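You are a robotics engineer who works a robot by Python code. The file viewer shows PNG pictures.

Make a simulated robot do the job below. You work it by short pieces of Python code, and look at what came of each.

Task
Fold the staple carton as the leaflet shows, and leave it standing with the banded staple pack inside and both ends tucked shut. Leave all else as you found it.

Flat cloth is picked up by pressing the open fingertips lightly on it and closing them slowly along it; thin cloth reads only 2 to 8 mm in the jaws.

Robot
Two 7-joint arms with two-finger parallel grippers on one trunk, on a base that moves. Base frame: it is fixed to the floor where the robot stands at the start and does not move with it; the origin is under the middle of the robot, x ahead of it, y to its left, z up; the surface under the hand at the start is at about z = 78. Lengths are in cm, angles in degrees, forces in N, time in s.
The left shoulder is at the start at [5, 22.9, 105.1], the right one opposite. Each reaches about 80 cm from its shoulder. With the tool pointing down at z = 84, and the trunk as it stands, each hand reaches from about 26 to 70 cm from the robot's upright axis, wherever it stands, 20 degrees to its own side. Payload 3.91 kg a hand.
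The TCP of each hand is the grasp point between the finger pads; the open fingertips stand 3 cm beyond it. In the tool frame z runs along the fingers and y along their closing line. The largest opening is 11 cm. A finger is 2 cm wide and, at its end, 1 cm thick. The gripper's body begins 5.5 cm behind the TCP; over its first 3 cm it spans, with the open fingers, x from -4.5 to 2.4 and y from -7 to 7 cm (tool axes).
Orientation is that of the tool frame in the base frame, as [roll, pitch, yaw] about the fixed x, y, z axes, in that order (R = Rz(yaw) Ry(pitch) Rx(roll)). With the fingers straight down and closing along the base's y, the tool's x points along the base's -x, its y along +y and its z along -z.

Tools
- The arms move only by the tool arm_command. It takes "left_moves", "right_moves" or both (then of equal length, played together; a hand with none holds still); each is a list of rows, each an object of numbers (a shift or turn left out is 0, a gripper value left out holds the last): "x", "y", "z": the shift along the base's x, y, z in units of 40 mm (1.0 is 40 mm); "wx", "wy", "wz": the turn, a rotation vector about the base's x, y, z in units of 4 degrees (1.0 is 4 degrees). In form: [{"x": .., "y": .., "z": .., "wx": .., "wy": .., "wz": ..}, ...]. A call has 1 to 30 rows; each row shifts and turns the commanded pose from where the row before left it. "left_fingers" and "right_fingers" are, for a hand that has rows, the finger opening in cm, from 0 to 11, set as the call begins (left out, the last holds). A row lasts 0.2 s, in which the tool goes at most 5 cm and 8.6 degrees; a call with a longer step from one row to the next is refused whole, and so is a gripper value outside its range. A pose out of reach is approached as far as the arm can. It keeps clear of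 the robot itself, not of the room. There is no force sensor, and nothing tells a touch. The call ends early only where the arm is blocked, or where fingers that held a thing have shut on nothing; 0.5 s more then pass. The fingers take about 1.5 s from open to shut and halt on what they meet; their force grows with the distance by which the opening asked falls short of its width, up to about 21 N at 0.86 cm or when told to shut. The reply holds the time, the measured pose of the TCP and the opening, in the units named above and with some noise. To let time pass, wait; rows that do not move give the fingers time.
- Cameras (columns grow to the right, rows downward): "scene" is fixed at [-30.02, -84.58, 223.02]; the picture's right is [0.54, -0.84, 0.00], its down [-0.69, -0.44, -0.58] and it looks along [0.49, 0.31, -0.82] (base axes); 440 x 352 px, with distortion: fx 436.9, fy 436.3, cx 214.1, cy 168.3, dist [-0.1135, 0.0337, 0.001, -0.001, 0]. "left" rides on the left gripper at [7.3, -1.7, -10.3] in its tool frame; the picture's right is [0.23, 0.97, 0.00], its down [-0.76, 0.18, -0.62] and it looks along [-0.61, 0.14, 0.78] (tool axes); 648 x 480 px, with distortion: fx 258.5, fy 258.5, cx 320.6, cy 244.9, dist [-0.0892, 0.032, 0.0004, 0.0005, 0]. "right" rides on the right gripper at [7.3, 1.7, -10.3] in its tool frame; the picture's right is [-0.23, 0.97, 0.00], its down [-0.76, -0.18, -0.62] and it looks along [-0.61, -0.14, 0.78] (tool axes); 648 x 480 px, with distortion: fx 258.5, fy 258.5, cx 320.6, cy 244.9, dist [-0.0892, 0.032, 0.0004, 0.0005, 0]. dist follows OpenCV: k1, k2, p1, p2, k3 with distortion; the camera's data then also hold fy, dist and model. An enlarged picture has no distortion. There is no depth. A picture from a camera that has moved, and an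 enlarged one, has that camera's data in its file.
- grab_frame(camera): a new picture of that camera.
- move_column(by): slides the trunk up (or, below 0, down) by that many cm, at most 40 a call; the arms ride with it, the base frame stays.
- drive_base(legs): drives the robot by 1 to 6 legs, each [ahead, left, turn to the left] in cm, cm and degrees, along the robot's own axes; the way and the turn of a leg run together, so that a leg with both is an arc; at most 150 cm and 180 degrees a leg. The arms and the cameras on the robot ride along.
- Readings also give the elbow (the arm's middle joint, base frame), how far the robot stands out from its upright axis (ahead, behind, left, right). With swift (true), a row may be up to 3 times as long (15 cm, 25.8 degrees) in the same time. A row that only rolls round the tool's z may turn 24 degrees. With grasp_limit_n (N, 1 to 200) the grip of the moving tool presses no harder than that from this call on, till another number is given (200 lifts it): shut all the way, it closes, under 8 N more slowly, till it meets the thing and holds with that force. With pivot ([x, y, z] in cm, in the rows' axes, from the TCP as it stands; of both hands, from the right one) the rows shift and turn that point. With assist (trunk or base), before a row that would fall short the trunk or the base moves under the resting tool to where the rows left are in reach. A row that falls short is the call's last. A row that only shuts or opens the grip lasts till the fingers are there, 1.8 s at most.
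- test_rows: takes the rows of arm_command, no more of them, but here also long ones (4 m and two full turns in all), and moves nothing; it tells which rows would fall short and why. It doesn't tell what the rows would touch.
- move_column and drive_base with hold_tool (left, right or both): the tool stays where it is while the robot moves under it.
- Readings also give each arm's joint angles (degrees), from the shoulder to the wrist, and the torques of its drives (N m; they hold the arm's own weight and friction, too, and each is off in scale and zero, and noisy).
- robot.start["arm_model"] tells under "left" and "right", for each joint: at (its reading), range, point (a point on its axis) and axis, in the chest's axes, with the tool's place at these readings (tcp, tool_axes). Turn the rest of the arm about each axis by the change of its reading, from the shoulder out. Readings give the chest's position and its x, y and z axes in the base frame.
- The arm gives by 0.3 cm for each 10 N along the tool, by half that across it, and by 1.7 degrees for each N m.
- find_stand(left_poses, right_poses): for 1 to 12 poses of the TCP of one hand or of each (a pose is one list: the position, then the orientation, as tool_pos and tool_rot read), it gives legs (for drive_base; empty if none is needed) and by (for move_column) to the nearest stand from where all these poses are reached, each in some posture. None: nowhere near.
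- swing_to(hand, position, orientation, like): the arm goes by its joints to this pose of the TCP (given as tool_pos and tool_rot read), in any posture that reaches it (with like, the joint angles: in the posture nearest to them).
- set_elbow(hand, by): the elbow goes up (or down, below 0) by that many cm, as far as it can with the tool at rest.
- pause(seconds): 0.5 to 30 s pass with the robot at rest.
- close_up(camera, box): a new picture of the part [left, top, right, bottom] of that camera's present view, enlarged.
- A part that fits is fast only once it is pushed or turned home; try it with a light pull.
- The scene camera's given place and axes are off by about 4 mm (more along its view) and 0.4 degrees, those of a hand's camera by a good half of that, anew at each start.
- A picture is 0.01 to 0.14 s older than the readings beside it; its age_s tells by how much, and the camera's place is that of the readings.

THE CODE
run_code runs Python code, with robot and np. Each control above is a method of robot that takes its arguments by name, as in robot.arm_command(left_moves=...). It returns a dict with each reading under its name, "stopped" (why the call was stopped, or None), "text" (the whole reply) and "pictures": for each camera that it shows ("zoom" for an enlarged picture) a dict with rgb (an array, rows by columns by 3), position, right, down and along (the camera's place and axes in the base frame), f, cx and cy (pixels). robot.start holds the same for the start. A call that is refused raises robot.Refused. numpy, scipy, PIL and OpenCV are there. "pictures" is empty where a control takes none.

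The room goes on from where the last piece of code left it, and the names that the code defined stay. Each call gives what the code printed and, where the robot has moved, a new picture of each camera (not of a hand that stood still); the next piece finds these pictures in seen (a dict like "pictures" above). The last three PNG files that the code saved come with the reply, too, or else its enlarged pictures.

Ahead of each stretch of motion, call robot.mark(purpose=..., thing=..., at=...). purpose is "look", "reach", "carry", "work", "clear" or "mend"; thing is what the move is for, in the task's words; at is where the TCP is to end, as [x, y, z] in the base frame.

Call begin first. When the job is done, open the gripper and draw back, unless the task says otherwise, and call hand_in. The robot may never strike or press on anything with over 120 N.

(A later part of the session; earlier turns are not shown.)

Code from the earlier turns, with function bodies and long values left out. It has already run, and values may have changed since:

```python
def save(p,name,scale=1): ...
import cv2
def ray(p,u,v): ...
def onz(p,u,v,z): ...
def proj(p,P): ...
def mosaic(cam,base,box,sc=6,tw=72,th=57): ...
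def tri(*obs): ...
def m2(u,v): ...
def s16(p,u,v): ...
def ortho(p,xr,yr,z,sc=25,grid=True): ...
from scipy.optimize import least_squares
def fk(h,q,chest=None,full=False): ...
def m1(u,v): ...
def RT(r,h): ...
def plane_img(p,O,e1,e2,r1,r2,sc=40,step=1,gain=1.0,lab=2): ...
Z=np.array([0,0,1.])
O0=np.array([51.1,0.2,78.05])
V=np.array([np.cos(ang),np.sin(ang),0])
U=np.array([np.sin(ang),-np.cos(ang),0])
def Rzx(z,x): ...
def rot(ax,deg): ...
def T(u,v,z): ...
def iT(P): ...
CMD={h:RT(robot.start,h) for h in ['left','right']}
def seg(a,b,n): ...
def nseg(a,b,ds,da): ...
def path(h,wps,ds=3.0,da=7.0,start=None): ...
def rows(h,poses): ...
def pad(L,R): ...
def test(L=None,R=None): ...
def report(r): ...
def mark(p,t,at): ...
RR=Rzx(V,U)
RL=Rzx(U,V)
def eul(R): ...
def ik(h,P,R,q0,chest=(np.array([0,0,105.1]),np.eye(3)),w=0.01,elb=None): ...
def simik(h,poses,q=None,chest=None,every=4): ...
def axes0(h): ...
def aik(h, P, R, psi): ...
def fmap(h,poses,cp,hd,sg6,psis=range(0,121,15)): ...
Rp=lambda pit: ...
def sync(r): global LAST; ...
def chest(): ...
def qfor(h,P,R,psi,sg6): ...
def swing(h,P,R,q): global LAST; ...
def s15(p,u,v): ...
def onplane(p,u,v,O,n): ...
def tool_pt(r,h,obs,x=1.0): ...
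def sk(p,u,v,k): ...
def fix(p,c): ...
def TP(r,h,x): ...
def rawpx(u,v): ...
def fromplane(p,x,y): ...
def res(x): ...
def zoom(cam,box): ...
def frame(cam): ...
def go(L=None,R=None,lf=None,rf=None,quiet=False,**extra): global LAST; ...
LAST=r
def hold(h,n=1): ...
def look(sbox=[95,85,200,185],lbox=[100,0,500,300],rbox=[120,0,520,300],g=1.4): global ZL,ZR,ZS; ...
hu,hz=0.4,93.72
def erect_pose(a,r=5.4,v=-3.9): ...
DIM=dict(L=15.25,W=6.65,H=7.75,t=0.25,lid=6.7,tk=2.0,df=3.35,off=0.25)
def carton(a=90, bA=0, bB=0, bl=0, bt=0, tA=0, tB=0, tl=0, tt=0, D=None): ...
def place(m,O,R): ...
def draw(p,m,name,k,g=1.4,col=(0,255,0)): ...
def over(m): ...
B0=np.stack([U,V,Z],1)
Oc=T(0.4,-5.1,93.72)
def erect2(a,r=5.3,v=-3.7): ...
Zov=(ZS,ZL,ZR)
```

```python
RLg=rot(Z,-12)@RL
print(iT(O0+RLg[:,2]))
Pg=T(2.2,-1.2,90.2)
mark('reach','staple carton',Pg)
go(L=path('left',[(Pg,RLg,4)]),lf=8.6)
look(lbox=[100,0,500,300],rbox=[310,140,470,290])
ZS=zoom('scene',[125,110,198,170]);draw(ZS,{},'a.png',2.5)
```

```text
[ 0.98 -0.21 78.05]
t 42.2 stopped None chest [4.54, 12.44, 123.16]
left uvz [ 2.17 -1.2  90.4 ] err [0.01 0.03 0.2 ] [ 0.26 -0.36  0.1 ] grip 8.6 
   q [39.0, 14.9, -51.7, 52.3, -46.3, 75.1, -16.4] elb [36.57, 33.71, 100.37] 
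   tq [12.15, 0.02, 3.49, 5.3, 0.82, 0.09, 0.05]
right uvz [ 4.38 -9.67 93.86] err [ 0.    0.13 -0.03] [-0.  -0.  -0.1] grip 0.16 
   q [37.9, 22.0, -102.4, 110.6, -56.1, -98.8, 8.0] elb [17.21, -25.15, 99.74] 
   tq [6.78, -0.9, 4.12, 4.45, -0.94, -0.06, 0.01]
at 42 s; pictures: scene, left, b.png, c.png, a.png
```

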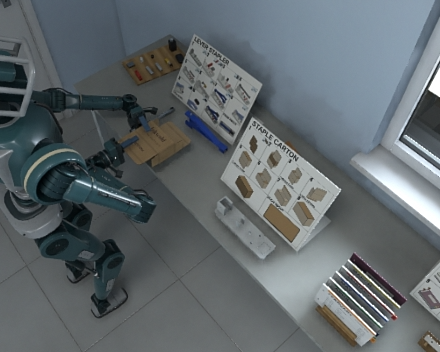

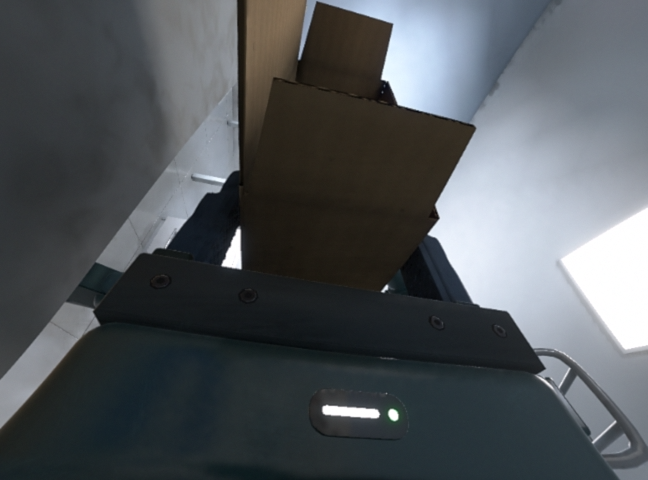

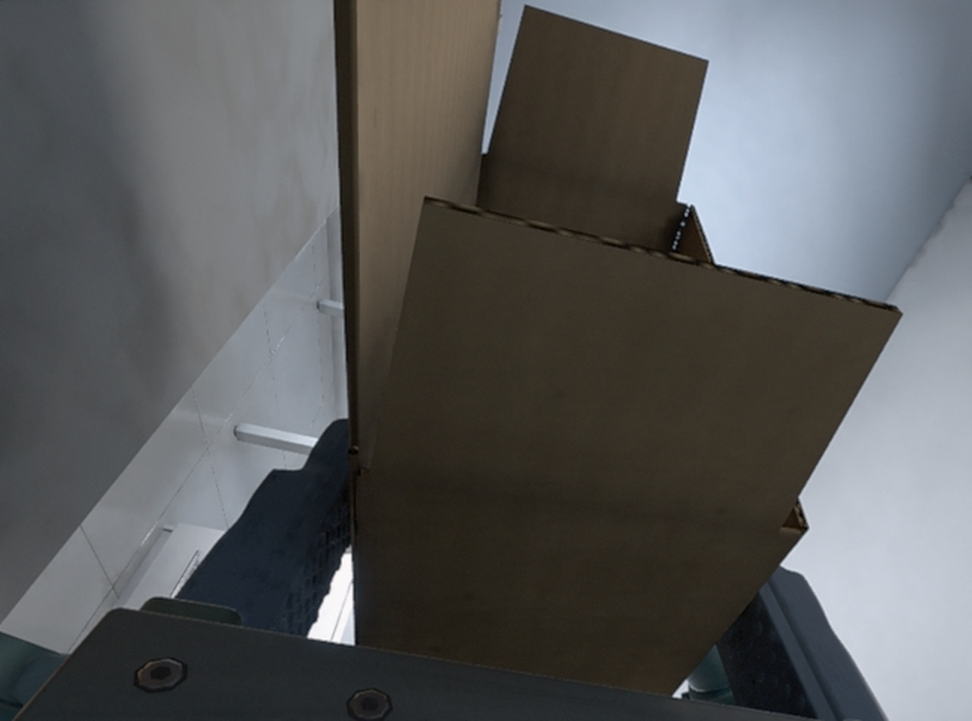

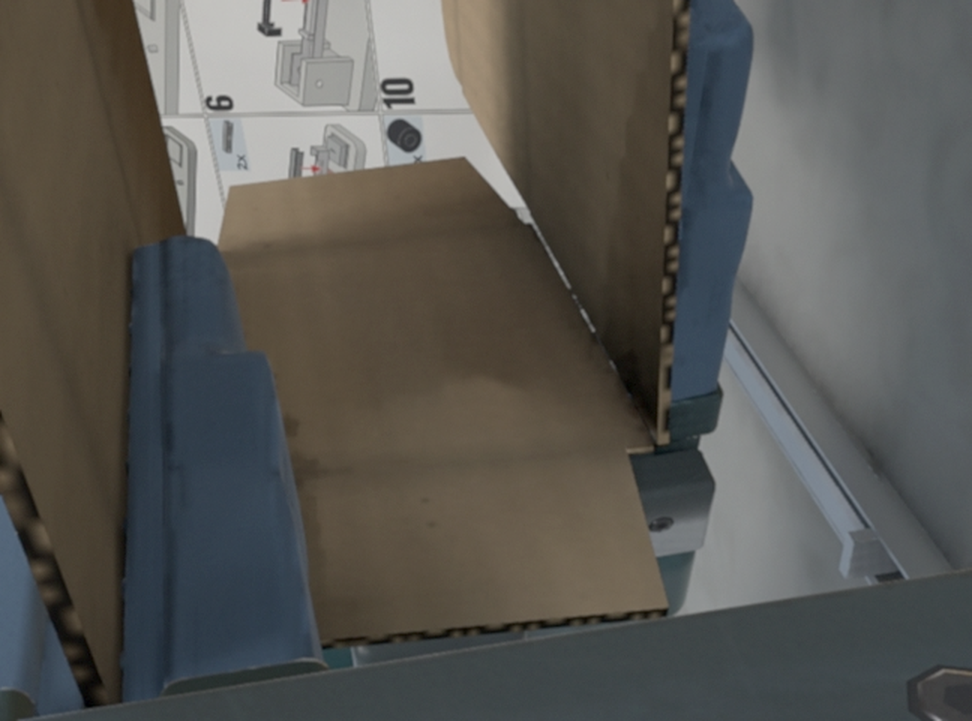

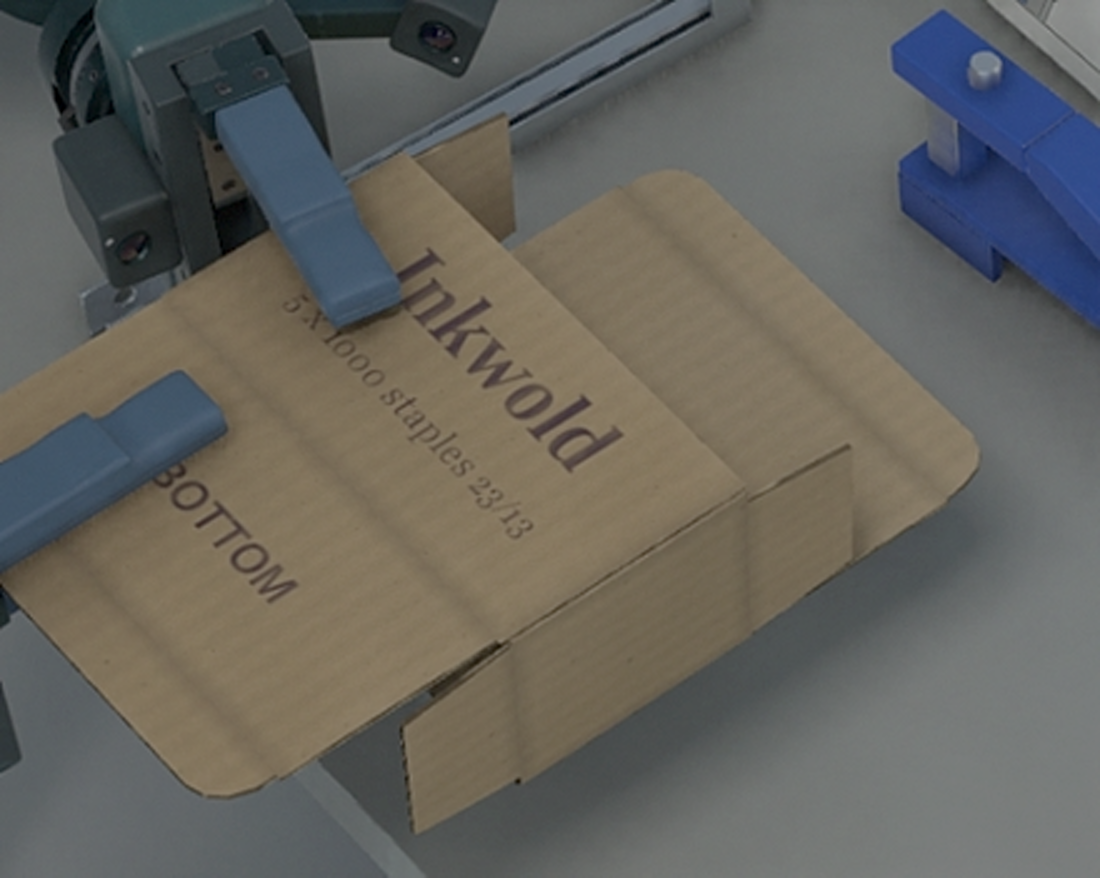

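```python
def lnorm(p,k,a,b):
    n=np.cross(ray(*sk(p,*a,k))[1],ray(*sk(p,*b,k))[1]);return n/np.linalg.norm(n)
def ldir(ns):
    u,s,vt=np.linalg.svd(np.array(ns));return vt[-1],np.degrees(np.array(ns)@vt[-1])
ns=[lnorm(ZL,1.5,(424,203),(902,314)),lnorm(ZL,1.5,(526,5),(709,61)),lnorm(ZR,1.5,(231,187),(465,157)),lnorm(ZR,1.5,(330,639),(667,607)),lnorm(ZS,2.5,(405,728),(416,833))]
d,e=ldir(ns);print(np.degrees(B0.T@d),e)
print('tA front',iT(tri(sk(ZL,897,307,1.5),sk(ZR,231,187,1.5),sk(ZS,508,117,2.5))[0]),tri(sk(ZL,897,307,1.5),sk(ZR,231,187,1.5),sk(ZS,508,117,2.5))[1])
t=tri(sk(ZL,426,197,1.5),sk(ZR,465,157,1.5),sk(ZS,517,231,2.5));print('tA back',iT(t[0]),t[1])
t=tri(sk(ZL,709,61,1.5),sk(ZS,848,444,2.5));print('tB front',iT(t[0]),t[1])
t=tri(sk(ZL,526,5,1.5),sk(ZS,850,561,2.5));print('tB back',iT(t[0]),t[1])
t=tri(sk(ZL,693,206,1.5),sk(ZS,743,489,2.5));print('front top B outer',iT(t[0]),t[1])
t=tri(sk(ZL,808,527,1.5),sk(ZS,405,153,2.5));print('front top A outer',iT(t[0]),t[1])
for uv in [(657,441),(668,441),(675,0),(690,0),(627,452),(651,450)]: print(iT(onplane(*sk(ZR,*uv,1.5),T(0,-5.2,0),V)))
```

```text
[ -5.41  -0.24 -57.04] [ 0.05 -0.   -0.02  0.1  -0.12]
tA front [ 0.39  5.92 92.83] [0.04, 0.09, 0.13]
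tA back [-0.13  5.95 87.57] [0.07, 0.09, 0.12]
tB front [15.68  5.85 92.79] [0.05, 0.05]
tB back [15.35  5.79 87.52] [0.07, 0.07]
front top B outer [15.82  2.37 93.89] [0.08, 0.08]
front top A outer [ 0.5   2.55 93.87] [0.07, 0.07]
[-0.21 -5.2  87.01]
[-0.25 -5.2  86.85]
[ 6.28 -5.2  86.96]
[ 6.24 -5.2  86.79]
[-0.32 -5.2  87.45]
[-0.36 -5.2  87.1 ]
at 42 s; pictures: none, as the robot has not moved
```

```python
mark('work','staple carton',Pg+0.65*U)
go(L=hold('left',3),lf=0,grasp_limit_n=3)
go(L=path('left',[(Pg+0.65*U,RLg,2)]))
look(lbox=[100,0,500,300],rbox=[310,140,470,290])
ZS=zoom('scene',[125,110,198,170]);draw(ZS,{},'a.png',2.5)
```

```text
t 43.9 stopped None chest [4.54, 12.43, 123.16]
left uvz [ 2.13 -1.19 90.45] err [0.03 0.06 0.25] [ 0.35 -0.19  0.2 ] grip 7.2 
   q [38.9, 14.9, -51.6, 52.3, -46.2, 75.2, -16.4] elb [36.34, 33.88, 100.26] 
   tq [13.2, 0.38, 3.39, 4.96, 0.92, 0.24, -0.03]
right uvz [ 4.39 -9.67 93.87] err [ 0.    0.12 -0.02] [0. 0. 0.] grip 0.16 
   q [37.9, 22.0, -102.4, 110.6, -56.2, -98.8, 8.1] elb [17.21, -25.15, 99.74] 
   tq [6.46, -1.17, 4.26, 4.24, -0.74, -0.08, -0.06]
t 44.7 stopped None chest [4.54, 12.43, 123.16]
left uvz [ 2.56 -1.16 90.42] err [0.12 0.27 0.22] [ 0.26 -0.14  0.1 ] grip 7.22 
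   q [39.1, 14.2, -51.7, 51.7, -46.2, 75.1, -16.6] elb [36.85, 33.77, 100.24] 
   tq [12.43, -2.2, 3.13, 5.97, 0.95, 0.16, 0.0]
right uvz [ 4.56 -9.76 93.94] err [-0.13 -0.02  0.05] [-0.03 -0.1  -0.6 ] grip 0.16 
   q [37.8, 21.9, -102.2, 110.5, -56.1, -99.3, 7.9] elb [17.81, -25.31, 99.73] 
   tq [6.37, -2.63, 3.61, 4.56, -0.8, 0.74, 0.0]
at 45 s; pictures: scene, left, b.png, c.png, a.png
```

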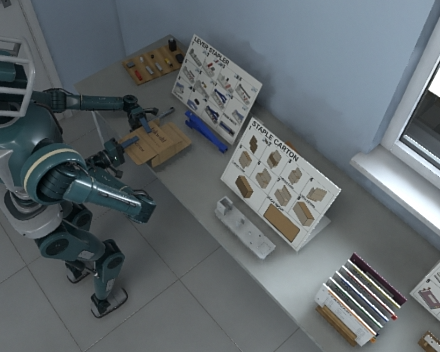

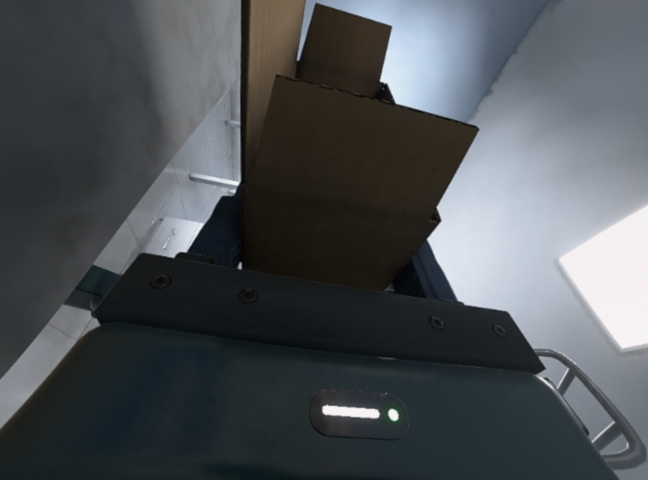

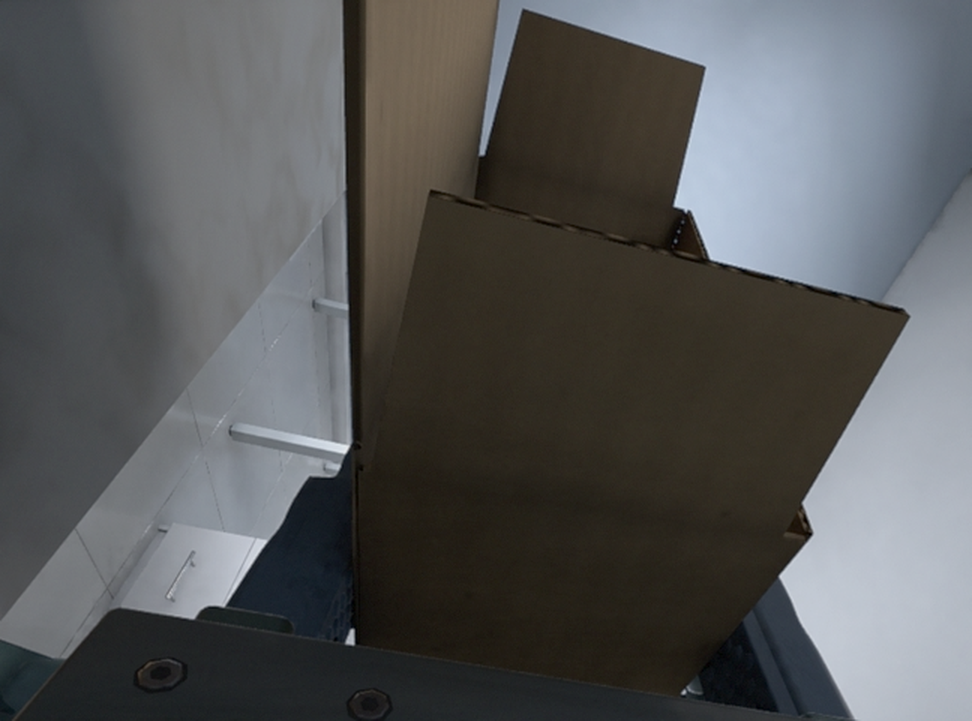

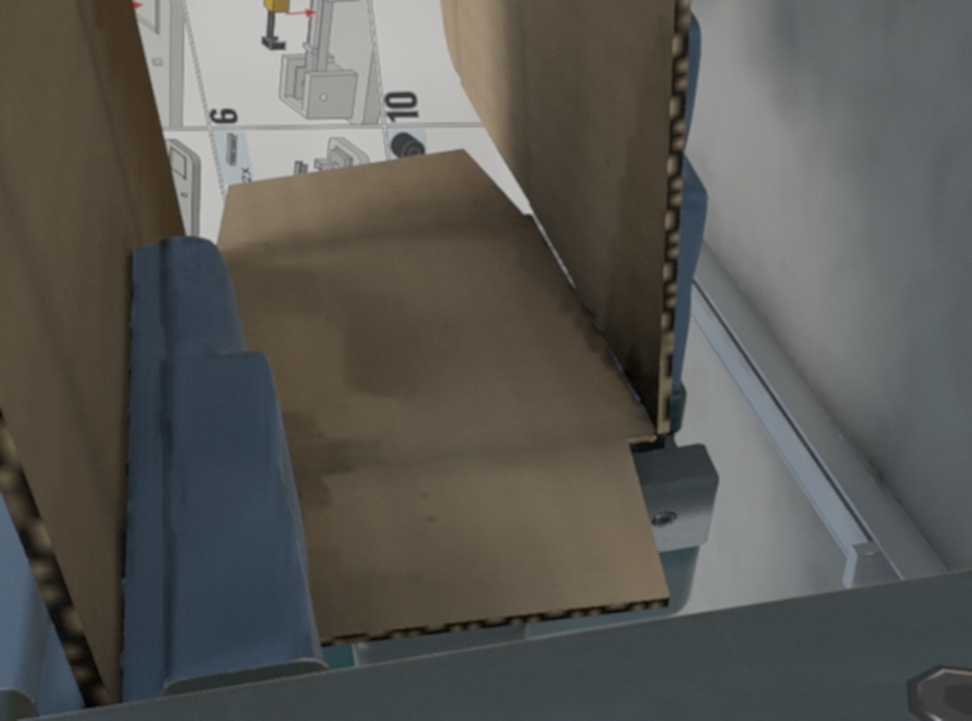

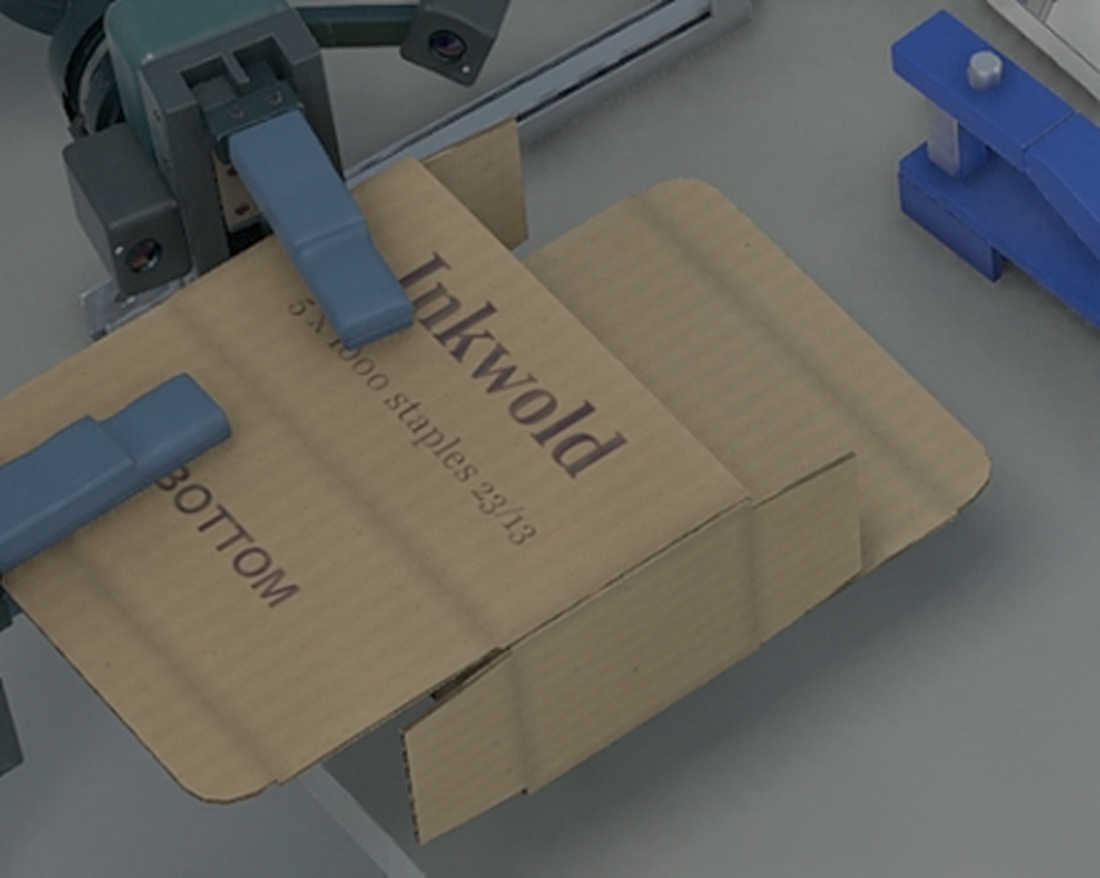

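```python
ns=[lnorm(ZL,1.5,(429,196),(910,316)),lnorm(ZL,1.5,(523,9),(705,67)),lnorm(ZR,1.5,(230,185),(464,149)),lnorm(ZR,1.5,(330,637),(668,597))]
d,e=ldir(ns);print(np.degrees(B0.T@d),e)
go(L=path('left',[(Pg+1.15*U,RLg,2)]))
look(lbox=[100,0,500,300],rbox=[310,140,470,290])
def edge(p,k,a,b,w=6,n=30,sign=0):
    # refine a straight edge given in the k-times picture; returns two refined points
    g=cv2.GaussianBlur(p['rgb'].astype(np.float32),(0,0),0.7)
    a=(np.array(a,float)+.5)/k-.5;b=(np.array(b,float)+.5)/k-.5;d=(b-a)/np.linalg.norm(b-a);nn=np.array([-d[1],d[0]])
    ts=np.linspace(0,1,n);ss=np.arange(-w/k,w/k+.01,.1)
    q=(a+ts[:,None,None]*(b-a)+ss[None,:,None]*nn).astype(np.float32)
    pr=cv2.remap(g,q[...,0],q[...,1],cv2.INTER_CUBIC);gr=np.gradient(cv2.GaussianBlur(pr,(9,1),2),axis=1)
    sc=np.linalg.norm(gr,axis=2) if sign==0 else gr.sum(2)*sign
    o=ss[sc.argmax(1)]
    c=least_squares(lambda c:c[0]+c[1]*ts-o,[np.median(o),0],loss='cauchy',f_scale=.2).x
    return ((a+c[0]*nn+.5)*k-.5,(b+(c[0]+c[1])*nn+.5)*k-.5)
e1=edge(ZR,1.5,(245,181),(450,134),w=12);e2=edge(ZL,1.5,(535,15),(695,66),w=10);print(e1,e2)
d,e=ldir([lnorm(ZR,1.5,*e1),lnorm(ZL,1.5,*e2)]);print(np.degrees(B0.T@d),np.degrees(RT(LAST,'left')[1].T@d))
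```

```text
[ -3.91   0.15 -57.16] [-0.07 -0.01 -0.11  0.17]
t 45.4 stopped None chest [4.54, 12.43, 123.16]
left uvz [ 3.18 -1.25 90.4 ] err [0.   0.18 0.2 ] [ 0.26 -0.14  0.1 ] grip 7.23 
   q [39.2, 13.5, -51.8, 51.3, -46.4, 74.7, -16.6] elb [36.73, 33.0, 100.08] 
   tq [13.37, -2.44, 2.85, 5.67, 0.87, 0.08, 0.01]
right uvz [ 4.56 -9.76 93.92] err [-0.13 -0.01  0.03] [-0.03 -0.1  -0.6 ] grip 0.16 
   q [37.8, 21.9, -102.2, 110.5, -56.1, -99.3, 7.9] elb [17.81, -25.31, 99.73] 
   tq [6.41, -2.51, 3.67, 4.72, -0.92, 0.82, -0.01]
(array([244.03, 176.77]), array([448.52, 127.56])) (array([535.58,  13.17]), array([695.17,  65.48]))
[-1.15  0.14 57.28] [-0.1  57.28 -1.45]
at 45 s; pictures: scene, left, a.png, b.png, c.png
```

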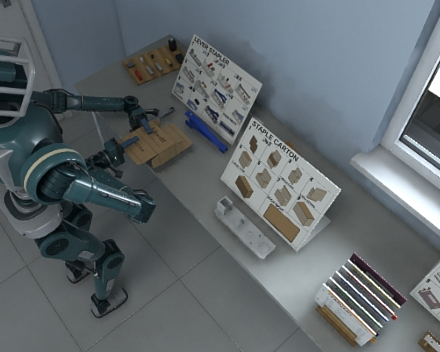

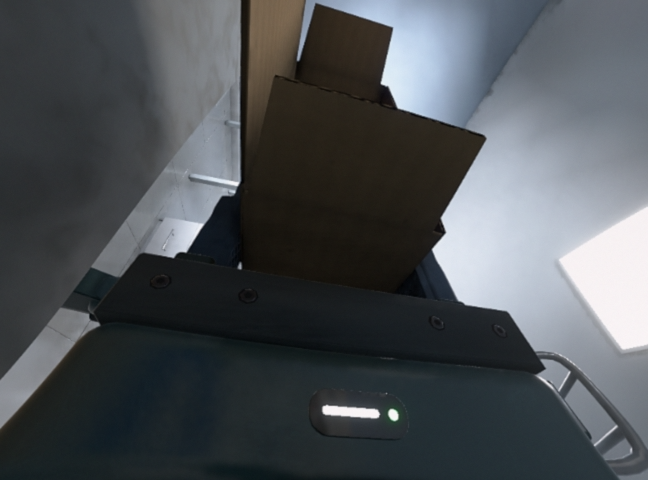

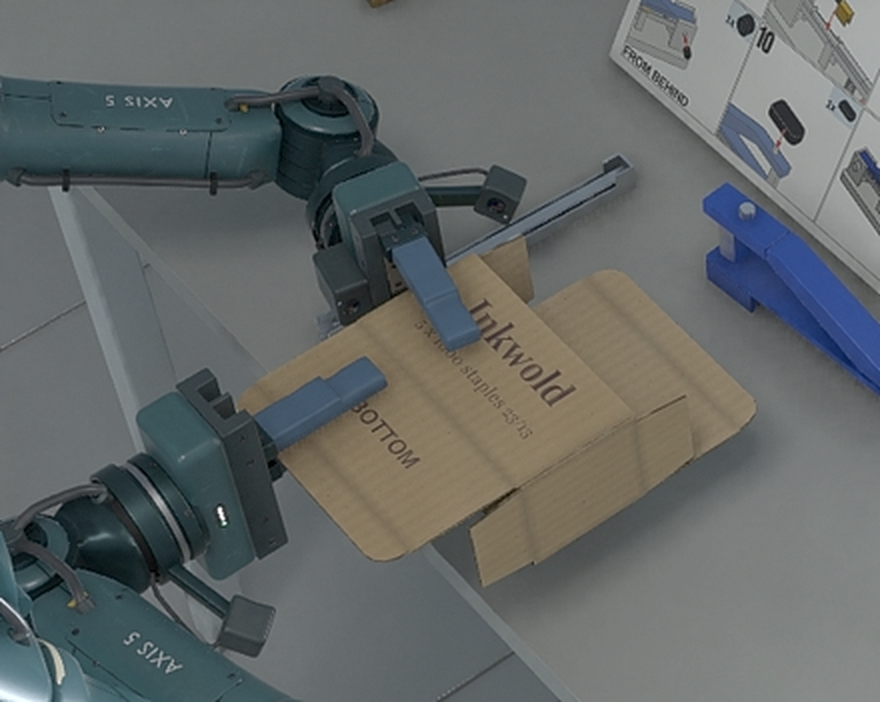

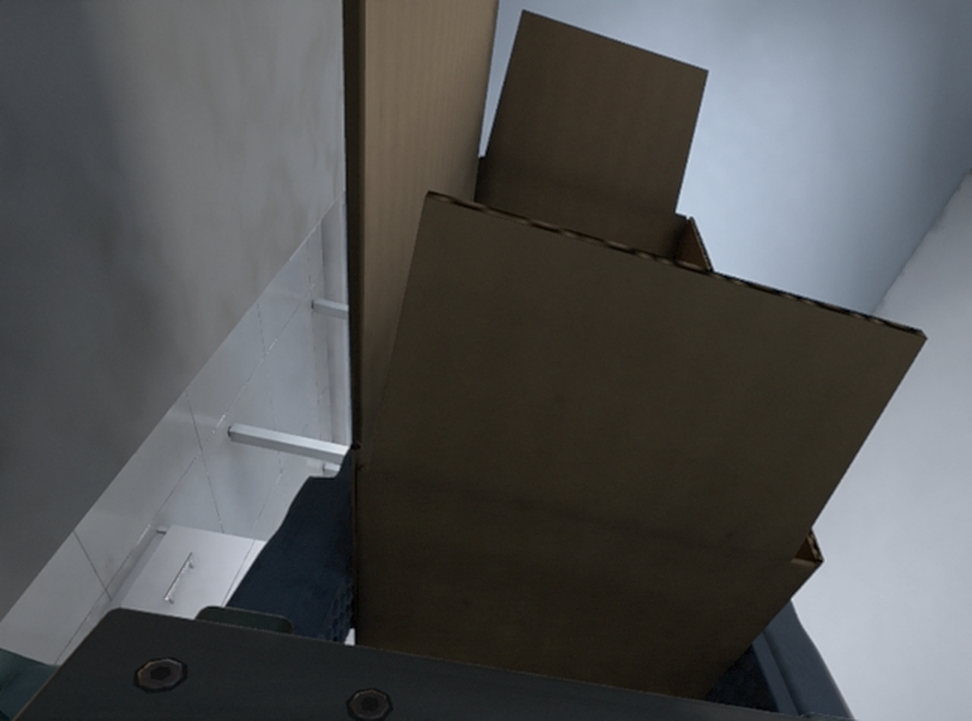

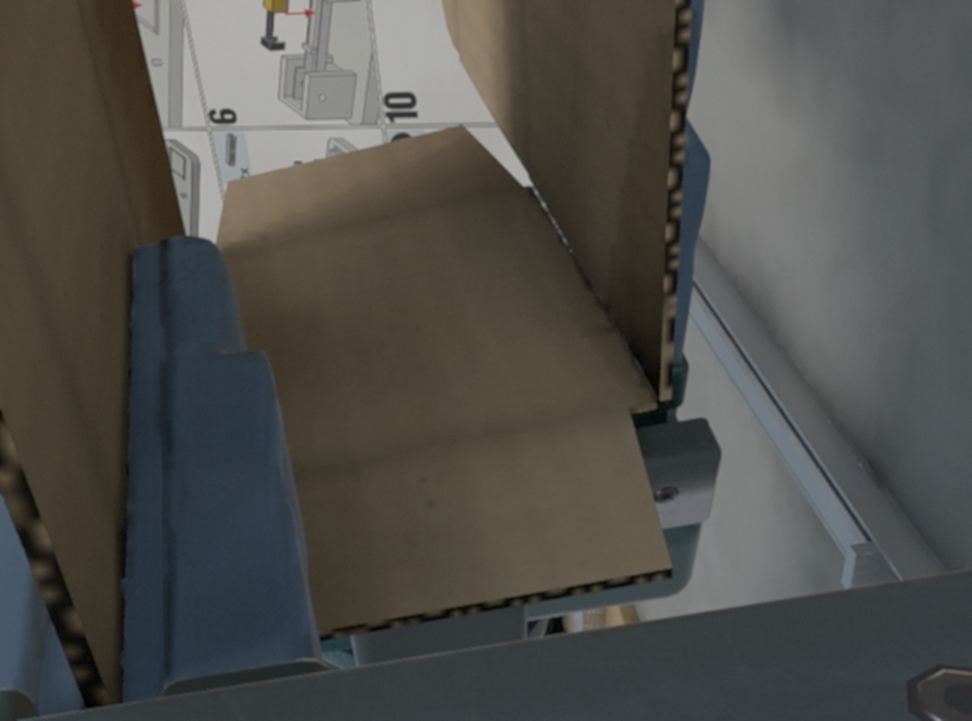

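```python
Pl,Rl=RT(LAST,'left')
Rb=rot(Z,-0.6)@B0;Ob=T(0.6,-5.15,93.8)
DIM.update(W=6.8,t=0.2)
GR=(Rl.T@(Ob-Pl),Rl.T@Rb)   # carton frame in left tool frame
def boxpose(pose=None):
    P,R=pose or RT(LAST,'left');return P+R@GR[0],R@GR[1]
def endframe(end,pose=None):
    O,R=boxpose(pose);e1,e2,e3=R.T
    if end=='b': return O,np.stack([e1,e3,-e2],1)
    return O-DIM['W']*e3+DIM['H']*e2,np.stack([e1,-e3,e2],1)
LB=(T(6,1,92.5),rot(U,-65)@RLg)
E=endframe('b',LB)
def Rw(p): return E[1]@Rzx([0,np.sin(np.radians(p)),-np.cos(np.radians(p))],[1,0,0])
def tip(x,y,z,p,off=(0,0,3)):
    R=Rw(p);return (E[0]+E[1]@np.array([x,y,z],float)-R@np.array(off,float),R)
K=[('ret',T(4.5,-18.5,94),RR),('rdy',*tip(-1.8,-8,5,30)),('dA',*tip(2.5,-3,-2,30)),('dB',*tip(17,-3,4,30)),('t0',*tip(9,0,9.5,0)),('t50',*tip(9,-1,8,50)),('t100',*tip(9,0,6,100)),('t120',*tip(9,0,6,120)),('vb',*tip(9,-6,2,45))]
fmap('right',K,chest()[0],-16,-1)
mark('reach','staple carton',CMD['left'][0])
go(L=hold('left',2),lf=0,grasp_limit_n=18,quiet=True)
mark('clear','bottom flap of the staple carton',T(4.5,-18.5,94))
go(R=hold('right'),rf=2.5,quiet=True)
go(R=path('right',[(T(4.5,-18.5,94),RR,4)]))
look()
over(place(carton(),*boxpose()))
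```

```text
ret        [ 28  28  28  28  20   7  -4 -14 -22] [ -32.    6.  -47.  116. -110.  -44.    1.]
rdy        [ 6 15 18 12  7  4  4  7 12] [ 11.   0. -55. 126. -36. -96. -48.]
dA         [ 9 20 27 27 25 24 24 26 27] [ 13.   6. -44. 117. -25. -82. -48.]
dB         [6 6 6 6 6 6 6 6 6] [ -2.  -4.  -8. 138.  -9. -82. -88.]
t0         [-14 -17 -17 -12  -4   6  17  25  25] [ 98.  38. -93. 119.  72. -85.  -8.]
t50        [8 8 8 8 8 8 8 8 8] [-10.  -8. -25. 136. -32. -56. -77.]
t100       [-3 19 36 45 43 32 20  9 -1] [   8.   23.  -50.   99. -114.  -61.   29.]
t120       [-14   1  16  30  30  21  12   2  -7] [  15.   17.  -50.   78. -134.  -78.   47.]
vb         [13 13 13 13 13 13 13 13 13] [-18.  -4. -25. 131. -35. -49. -69.]
Traceback (most recent call last):
  File "code33", line 23, in <module>
    go(R=path('right',[(T(4.5,-18.5,94),RR,4)]))
    ~~^^^^^^^^^^^^^^^^^^^^^^^^^^^^^^^^^^^^^^^^^^
  File "code19", line 17, in go
    if 'fall short' in t and 'row ' in t and not kw.pop('force',False): raise RuntimeError('not moved: '+t)
                                                                        ^^^^^^^^^^^^^^^^^^^^^^^^^^^^^^^^^^^
RuntimeError: not moved: right hand would fall short: row 3, 4 (row 3: the arm would meet the robot's body; short by 1.3 cm and 0.0 degrees; no clear posture reaches the last pose from here; it does with the base -7.1 cm ahead and 7.1 to the left; with assist the robot looks for a place from which the rows are in reach)
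at 47 s; pictures: scene, right
```

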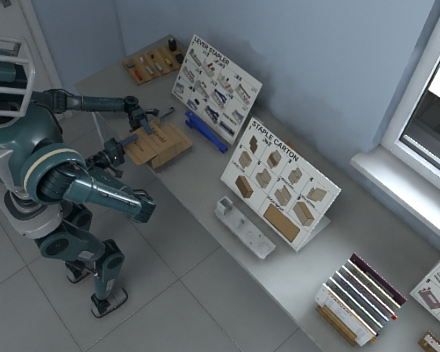

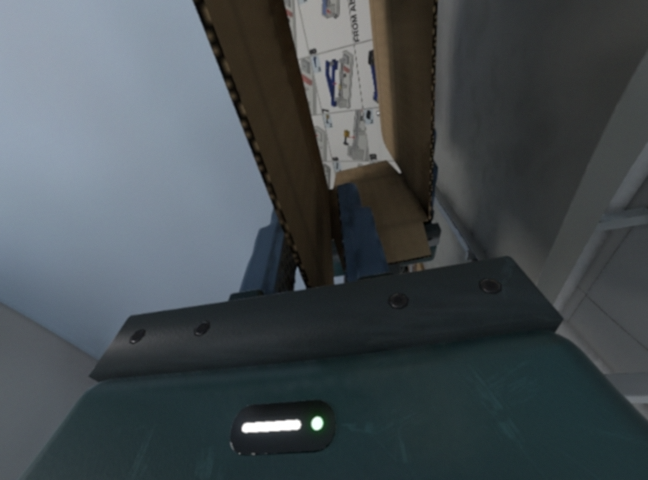

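```python
report(LAST)
LB=(T(2,3.5,94),rot(Z,10)@rot(U,-70)@RLg)
E=endframe('b',LB)
K=[('rdy',*tip(-1.8,-8,5,30)),('dA',*tip(2.5,-3,-2,30)),('dB',*tip(17,-3,4,30)),('t0',*tip(9,0,7.7,0)),('t50',*tip(9,-1,8,50)),('t100',*tip(9,0,6,100)),('t120',*tip(9,0,6,120)),('vb',*tip(9,-6,2,45))]
fmap('right',K,chest()[0],-16,-1)
pL=path('left',[(T(3.35,3.4,95),RLg,4),(*LB,10)])
pR=path('right',[(T(4.5,-13.4,98.7),RR,4),(T(3.5,-12.5,99),rot(Z,4)@RR,3),(*tip(-1.8,-6,4.5,30),7)])
test(pL,pR);simik('left',pL);simik('right',pR)
```

```text
t 46.7 stopped None chest [4.54, 12.43, 123.16]
left uvz [ 3.29 -1.19 90.37] err [0.02 0.06 0.17] [ 0.22 -0.23  0.1 ] grip 7.18 
   q [39.1, 13.4, -51.9, 51.6, -46.4, 74.5, -16.5] elb [36.73, 33.0, 100.08] 
   tq [12.97, 0.04, 3.45, 4.82, 0.89, 0.23, -0.09]
right uvz [ 4.4  -9.8  93.79] err [-0.13  0.15 -0.1 ] [-0.  -0.  -0.1] grip 2.45 
   q [37.9, 21.9, -102.4, 110.6, -56.1, -98.9, 7.9] elb [17.52, -25.11, 99.61] 
   tq [6.97, -0.54, 3.86, 4.67, -0.88, 0.03, 0.04]
rdy        [ 0 10 17 13 11 12 15 20 20] [  92.   13. -109.  124.   33.  -88.   19.]
dA         [ 5 15 25 30 30 31 33 33 31] [ 65.  24. -89. 111.  16. -81.  -9.]
dB         [17 18 18 18 18 18 18 18 17] [ 17.   7. -14. 126.   5. -91. -81.]
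t0         [-10 -12 -10  -4   3  13  23  34  38] [ 110.   27. -109.  100.   88.  -69.  -26.]
t50        [10 15 15 15 15 15 15 15 15] [  9.  -0. -27. 129. -15. -70. -76.]
t100       [-14  18  36  44  46  46  34  24  13] [ 24.  27. -64.  98. -96. -58.  27.]
t120       [-12  -2  15  30  41  32  23  14   5] [  28.   19.  -65.   76. -120.  -74.   48.]
vb         [15 16 16 16 16 16 16 16 16] [ -0.   4. -28. 128. -17. -64. -72.]
every row is in reach
0 [ 41.  12. -52.  49. -46.  76. -16.] 0.0 [ 37.  32. 101.]
4 [ 48.  10. -53.  42. -42.  78.  -9.] 0.0 [ 39.  30. 103.]
8 [ 44.  12. -53.  45. -33.  74.  14.] 0.0 [ 38.  32. 102.]
12 [ 39.  16. -55.  53. -26.  64.  37.] 0.0 [ 37.  34. 101.]
13 [ 38.  17. -55.  56. -24.  61.  43.] 0.0 [ 37.  35. 100.]
0 [ 32.  23. -96. 114. -61. -95.   3.] 0.01 [ 15. -25.  98.]
4 [ 17.  23. -83. 122. -69. -86. -11.] 0.0 [  9. -23.  95.]
8 [ 17.  19. -73. 126. -51. -81. -25.] 0.01 [ 10. -21.  95.]
12 [ 22.   3. -54. 123. -21. -94. -50.] 0.01 [ 15. -14.  95.]
13 [ 24.  -1. -50. 120. -15. -98. -54.] 0.01 [ 17. -13.  95.]
at 47 s; pictures: scene
```

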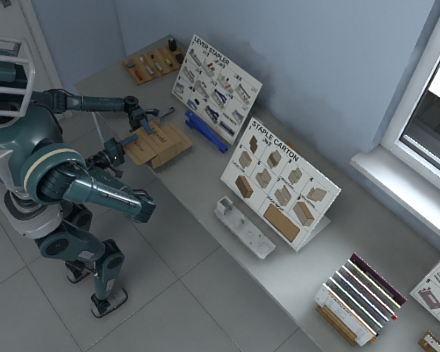

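```python
def gboxes(g,h='right'):
    s=1 if h=='right' else -1
    B={'body':([-2.5,-7,-10],[2.5,7,-5.4]),'cam2':([-4.6,-2,-9.5],[-2.4,2,-5.4]),'wrist':([-4.3,-4.3,-23],[4.3,4.3,-10]),'cam':([5.5,1.7*s-2.2,-13.5],[10.3,1.7*s+2.2,-8.8])}
    for n,k in [('+',1),('-',-1)]:
        for nm,th,z0,z1 in [('tip',1.0,0,3),('fin',1.45,-5.5,0)]:
            ys=sorted([k*g/2,k*(g/2+th)]);B[nm+n]=([-1,ys[0],z0],[1,ys[1],z1])
    return {k:(np.array(a,float),np.array(b,float)) for k,(a,b) in B.items()}
def quadpts(q,n=24):
    s=np.linspace(0,1,n)[:,None,None];t=np.linspace(0,1,n)[None,:,None]
    return ((q[0]*(1-s)+q[1]*s)*(1-t)+(q[3]*(1-s)+q[2]*s)*t).reshape(-1,3)
def cpts(m):
    o={}
    for i,n in enumerate(['front','B','back','A']):
        j=(i+1)%4;o[n]=quadpts([m['rimb'][i],m['rimb'][j],m['rimt'][j],m['rimt'][i]])
    for n in ['bA','bB','tA','tB','bl','tl']: o[n]=quadpts(m[n])
    for n in ['bt','tt']: o[n]=quadpts(m[n][[0,3,4,7]])
    return o
def sd(p,b):
    d=np.maximum(b[0]-p,p-b[1]);return np.linalg.norm(np.maximum(d,0),axis=1)+np.minimum(d.max(1),0)
def clear(pose,g,pts,h='right',n=2,skip=()):
    out=[]
    for k,p in pts.items():
        if k in skip: continue
        q=(p-pose[0])@pose[1]
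        out.append(min((round(float(sd(q,b).min()),2),k,kb) for kb,b in gboxes(g,h).items()))
    return sorted(out)[:n]
def gpts(pose,g,h):
    o={}
    for k,(a,b) in gboxes(g,h).items():
        s=np.stack(np.meshgrid(*[np.linspace(a[i],b[i],7) for i in range(3)]),-1).reshape(-1,3);o['H'+k]=s@pose[1].T+pose[0]
    return o
cl=[clear(r_,2.5,cpts(place(carton(),*boxpose(l_))),n=1)[0] for l_,r_ in zip(pL,pR)];print(cl)
assert min(c[0] for c in cl)>0.4
mark('carry','staple carton',LB[0])
go(pL[:5],pR[:5],quiet=True)
go(pL[5:],pR[5:],rf=0)
look(sbox=[105,80,205,165],rbox=[100,0,520,310])
over(place(carton(),*boxpose()))
```

```text
[(0.96, 'bl', 'tip+'), (0.97, 'bl', 'tip+'), (0.97, 'bt', 'tip+'), (1.33, 'bt', 'tip+'), (1.15, 'bt', 'tip-'), (1.54, 'bt', 'tip-'), (2.46, 'bt', 'tip-'), (2.8, 'bt', 'tip-'), (3.34, 'bt', 'tip-'), (3.12, 'bA', 'tip+'), (2.46, 'bA', 'tip+'), (1.9, 'bA', 'tip+'), (1.52, 'bA', 'tip+'), (1.44, 'bA', 'tip+')]
t 50.5 stopped None chest [4.54, 12.42, 123.14]
left uvz [ 1.99  3.48 94.07] err [-0.02  0.01  0.07] [ 0.16 -0.   -0.05] grip 7.18 
   q [37.0, 16.6, -51.5, 56.3, -28.3, 61.0, 45.1] elb [35.61, 35.2, 100.01] 
   tq [13.01, -0.5, 3.76, 4.9, 0.76, 0.39, -0.09]
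right uvz [ -1.03  -4.67 103.03] err [ 0.09 -0.07  0.12] [ 0.16  0.02 -0.04] grip 0.02 
   q [41.1, 9.6, -63.4, 120.2, -0.1, -101.4, -33.2] elb [22.55, -20.02, 100.37] 
   tq [8.31, -2.16, 4.02, 3.93, -0.66, 0.51, 0.06]
at 50 s; pictures: scene, right, left, a.png, b.png, c.png
```

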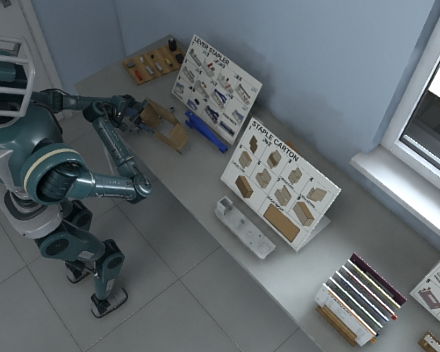

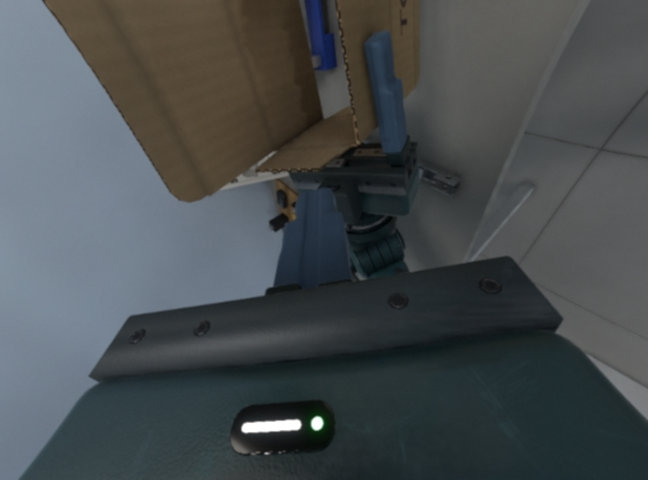

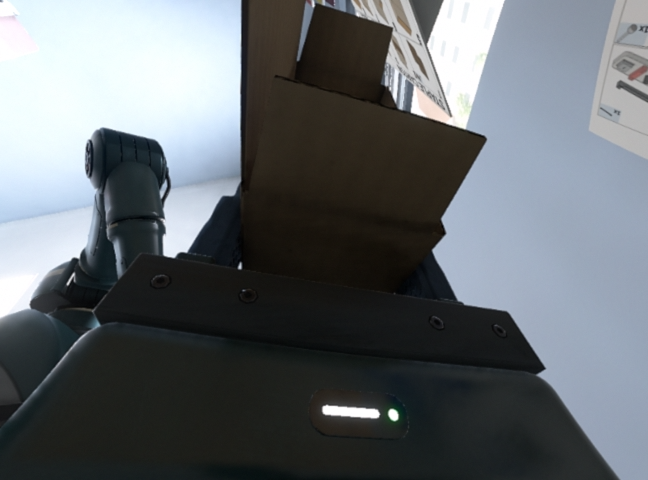

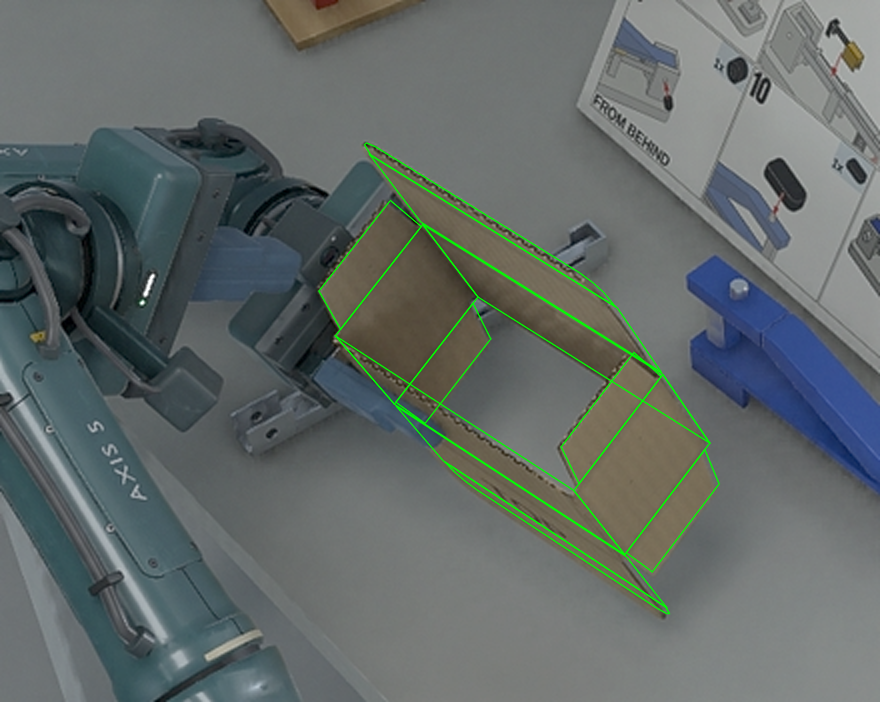

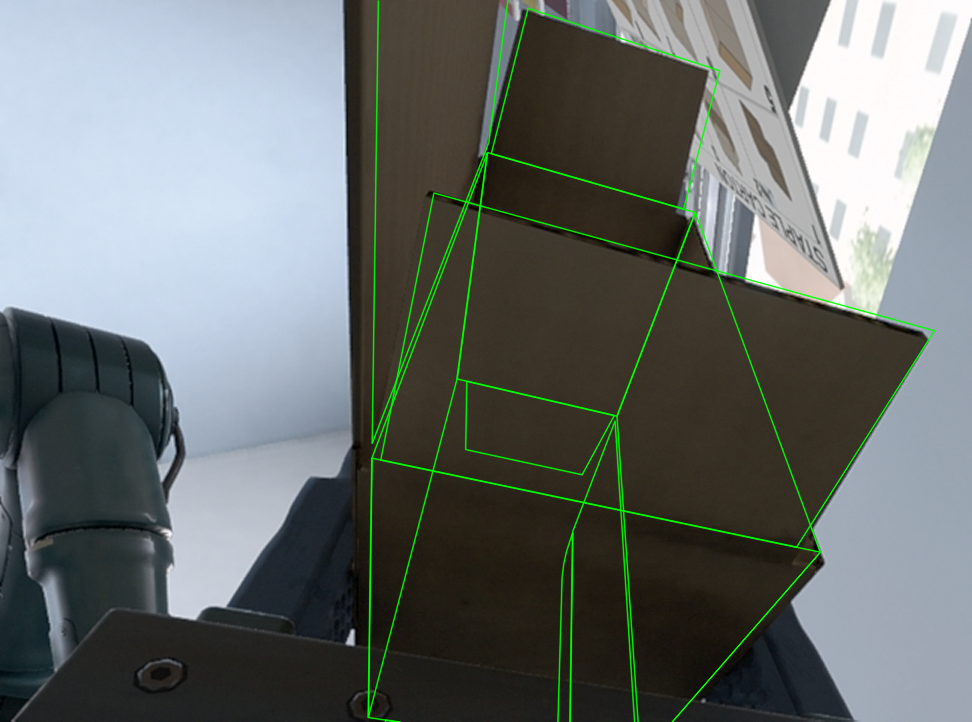

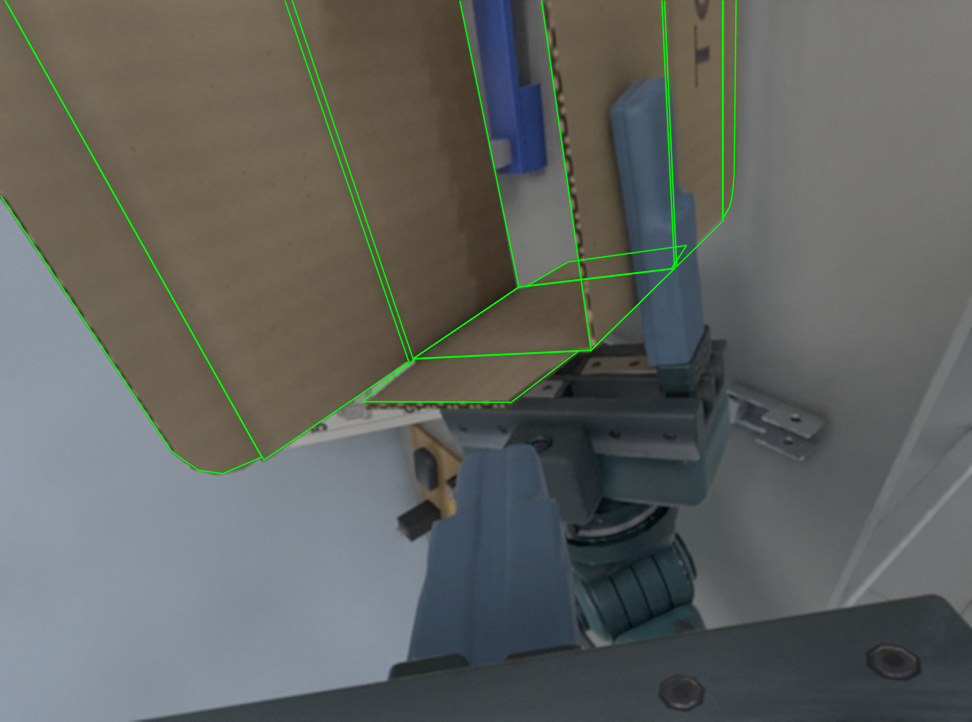

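```python
def dust(side,a,r,p=30,y=-2.9):
    s,c=np.sin(np.radians(a)),np.cos(np.radians(a))
    x=r*s-0.2*c;z=r*c+0.2*s
    x+= -1 if a<90 else 1
    if side=='B': x=DIM['L']-x
    return tip(x,y,z+0.8*np.sin(np.radians(p)),p)
E=endframe('b')
seq=[(5,2.3),(30,2.4),(55,2.8),(80,3.5),(100,2.0),(120,2.4),(135,2.6),(147,2.7)]
pR=path('right',[(*dust('A',-15,2.3),2)])+[dust('A',a,r) for a,r in seq]
pts=cpts(place(carton(),*boxpose()));pts.update(gpts(RT(LAST,'left'),7.2,'left'))
print([clear(p,0,pts,skip=('bA',),n=1)[0] for p in pR])
mark('work','bottom dust flap of the staple carton',pR[-1][0])
go(R=pR)
look(sbox=[105,80,205,165],rbox=[160,60,480,300]);Zov=(ZS,ZL,ZR)
pR=[dust('A',125,2.8),dust('A',90.1,3.0),tip(6,-3.2,3.5,30),tip(10,-3.5,5,30)]
mark('reach','second bottom dust flap of the staple carton',dust('B',-15,2.3)[0])
go(R=pR)
look(sbox=[105,80,205,165],rbox=[100,0,520,310])
over(place(carton(bA=90),*boxpose()));draw(Zov[2],place(carton(bA=147),*boxpose()),'b.png',1.5)
```

```text
[(3.1, 'A', 'tip+'), (2.18, 'bl', 'tip-'), (2.03, 'bl', 'tip-'), (2.04, 'bl', 'tip-'), (1.68, 'A', 'tip+'), (1.58, 'A', 'tip+'), (2.0, 'A', 'tip+'), (1.58, 'bt', 'body'), (1.16, 'bt', 'body'), (1.04, 'bt', 'body')]
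t 52.8 stopped None chest [4.55, 12.43, 123.14]
left uvz [ 1.99  3.51 94.11] err [0.01 0.   0.11] [ 0.01 -0.27 -0.14] grip 7.18 
   q [37.1, 16.5, -51.5, 56.2, -28.3, 61.2, 45.0] elb [36.22, 35.1, 99.77] 
   tq [13.61, -0.65, 3.88, 5.55, 0.97, 0.43, -0.02]
right uvz [ 2.4   0.77 98.16] err [-0.16  0.14 -0.06] [-0.11 -0.06  0.01] grip 0.02 
   q [38.9, 17.0, -60.3, 112.0, 2.2, -85.8, -35.2] elb [19.89, -23.44, 100.43] 
   tq [8.56, -1.14, 4.22, 3.88, -0.39, 0.44, 0.03]
t 54.0 stopped None chest [4.55, 12.45, 123.13]
left uvz [ 1.91  3.48 94.1 ] err [0.   0.09 0.1 ] [ 0.01 -0.27 -0.04] grip 7.18 
   q [37.1, 16.6, -51.5, 56.3, -28.3, 61.1, 45.1] elb [36.22, 35.1, 99.77] 
   tq [12.42, -0.11, 3.52, 5.4, 0.74, 0.34, -0.03]
right uvz [ 10.18  -0.56 104.47] err [ 0.04 -0.02  0.03] [-0.    0.03  0.11] grip 0.02 
   q [40.8, 29.2, -51.0, 126.7, 14.6, -91.9, -39.0] elb [17.69, -29.35, 102.85] 
   tq [8.75, 0.73, 5.28, 3.4, -0.55, 0.55, -0.02]
at 54 s; pictures: scene, right, a.png, c.png, b.png
```

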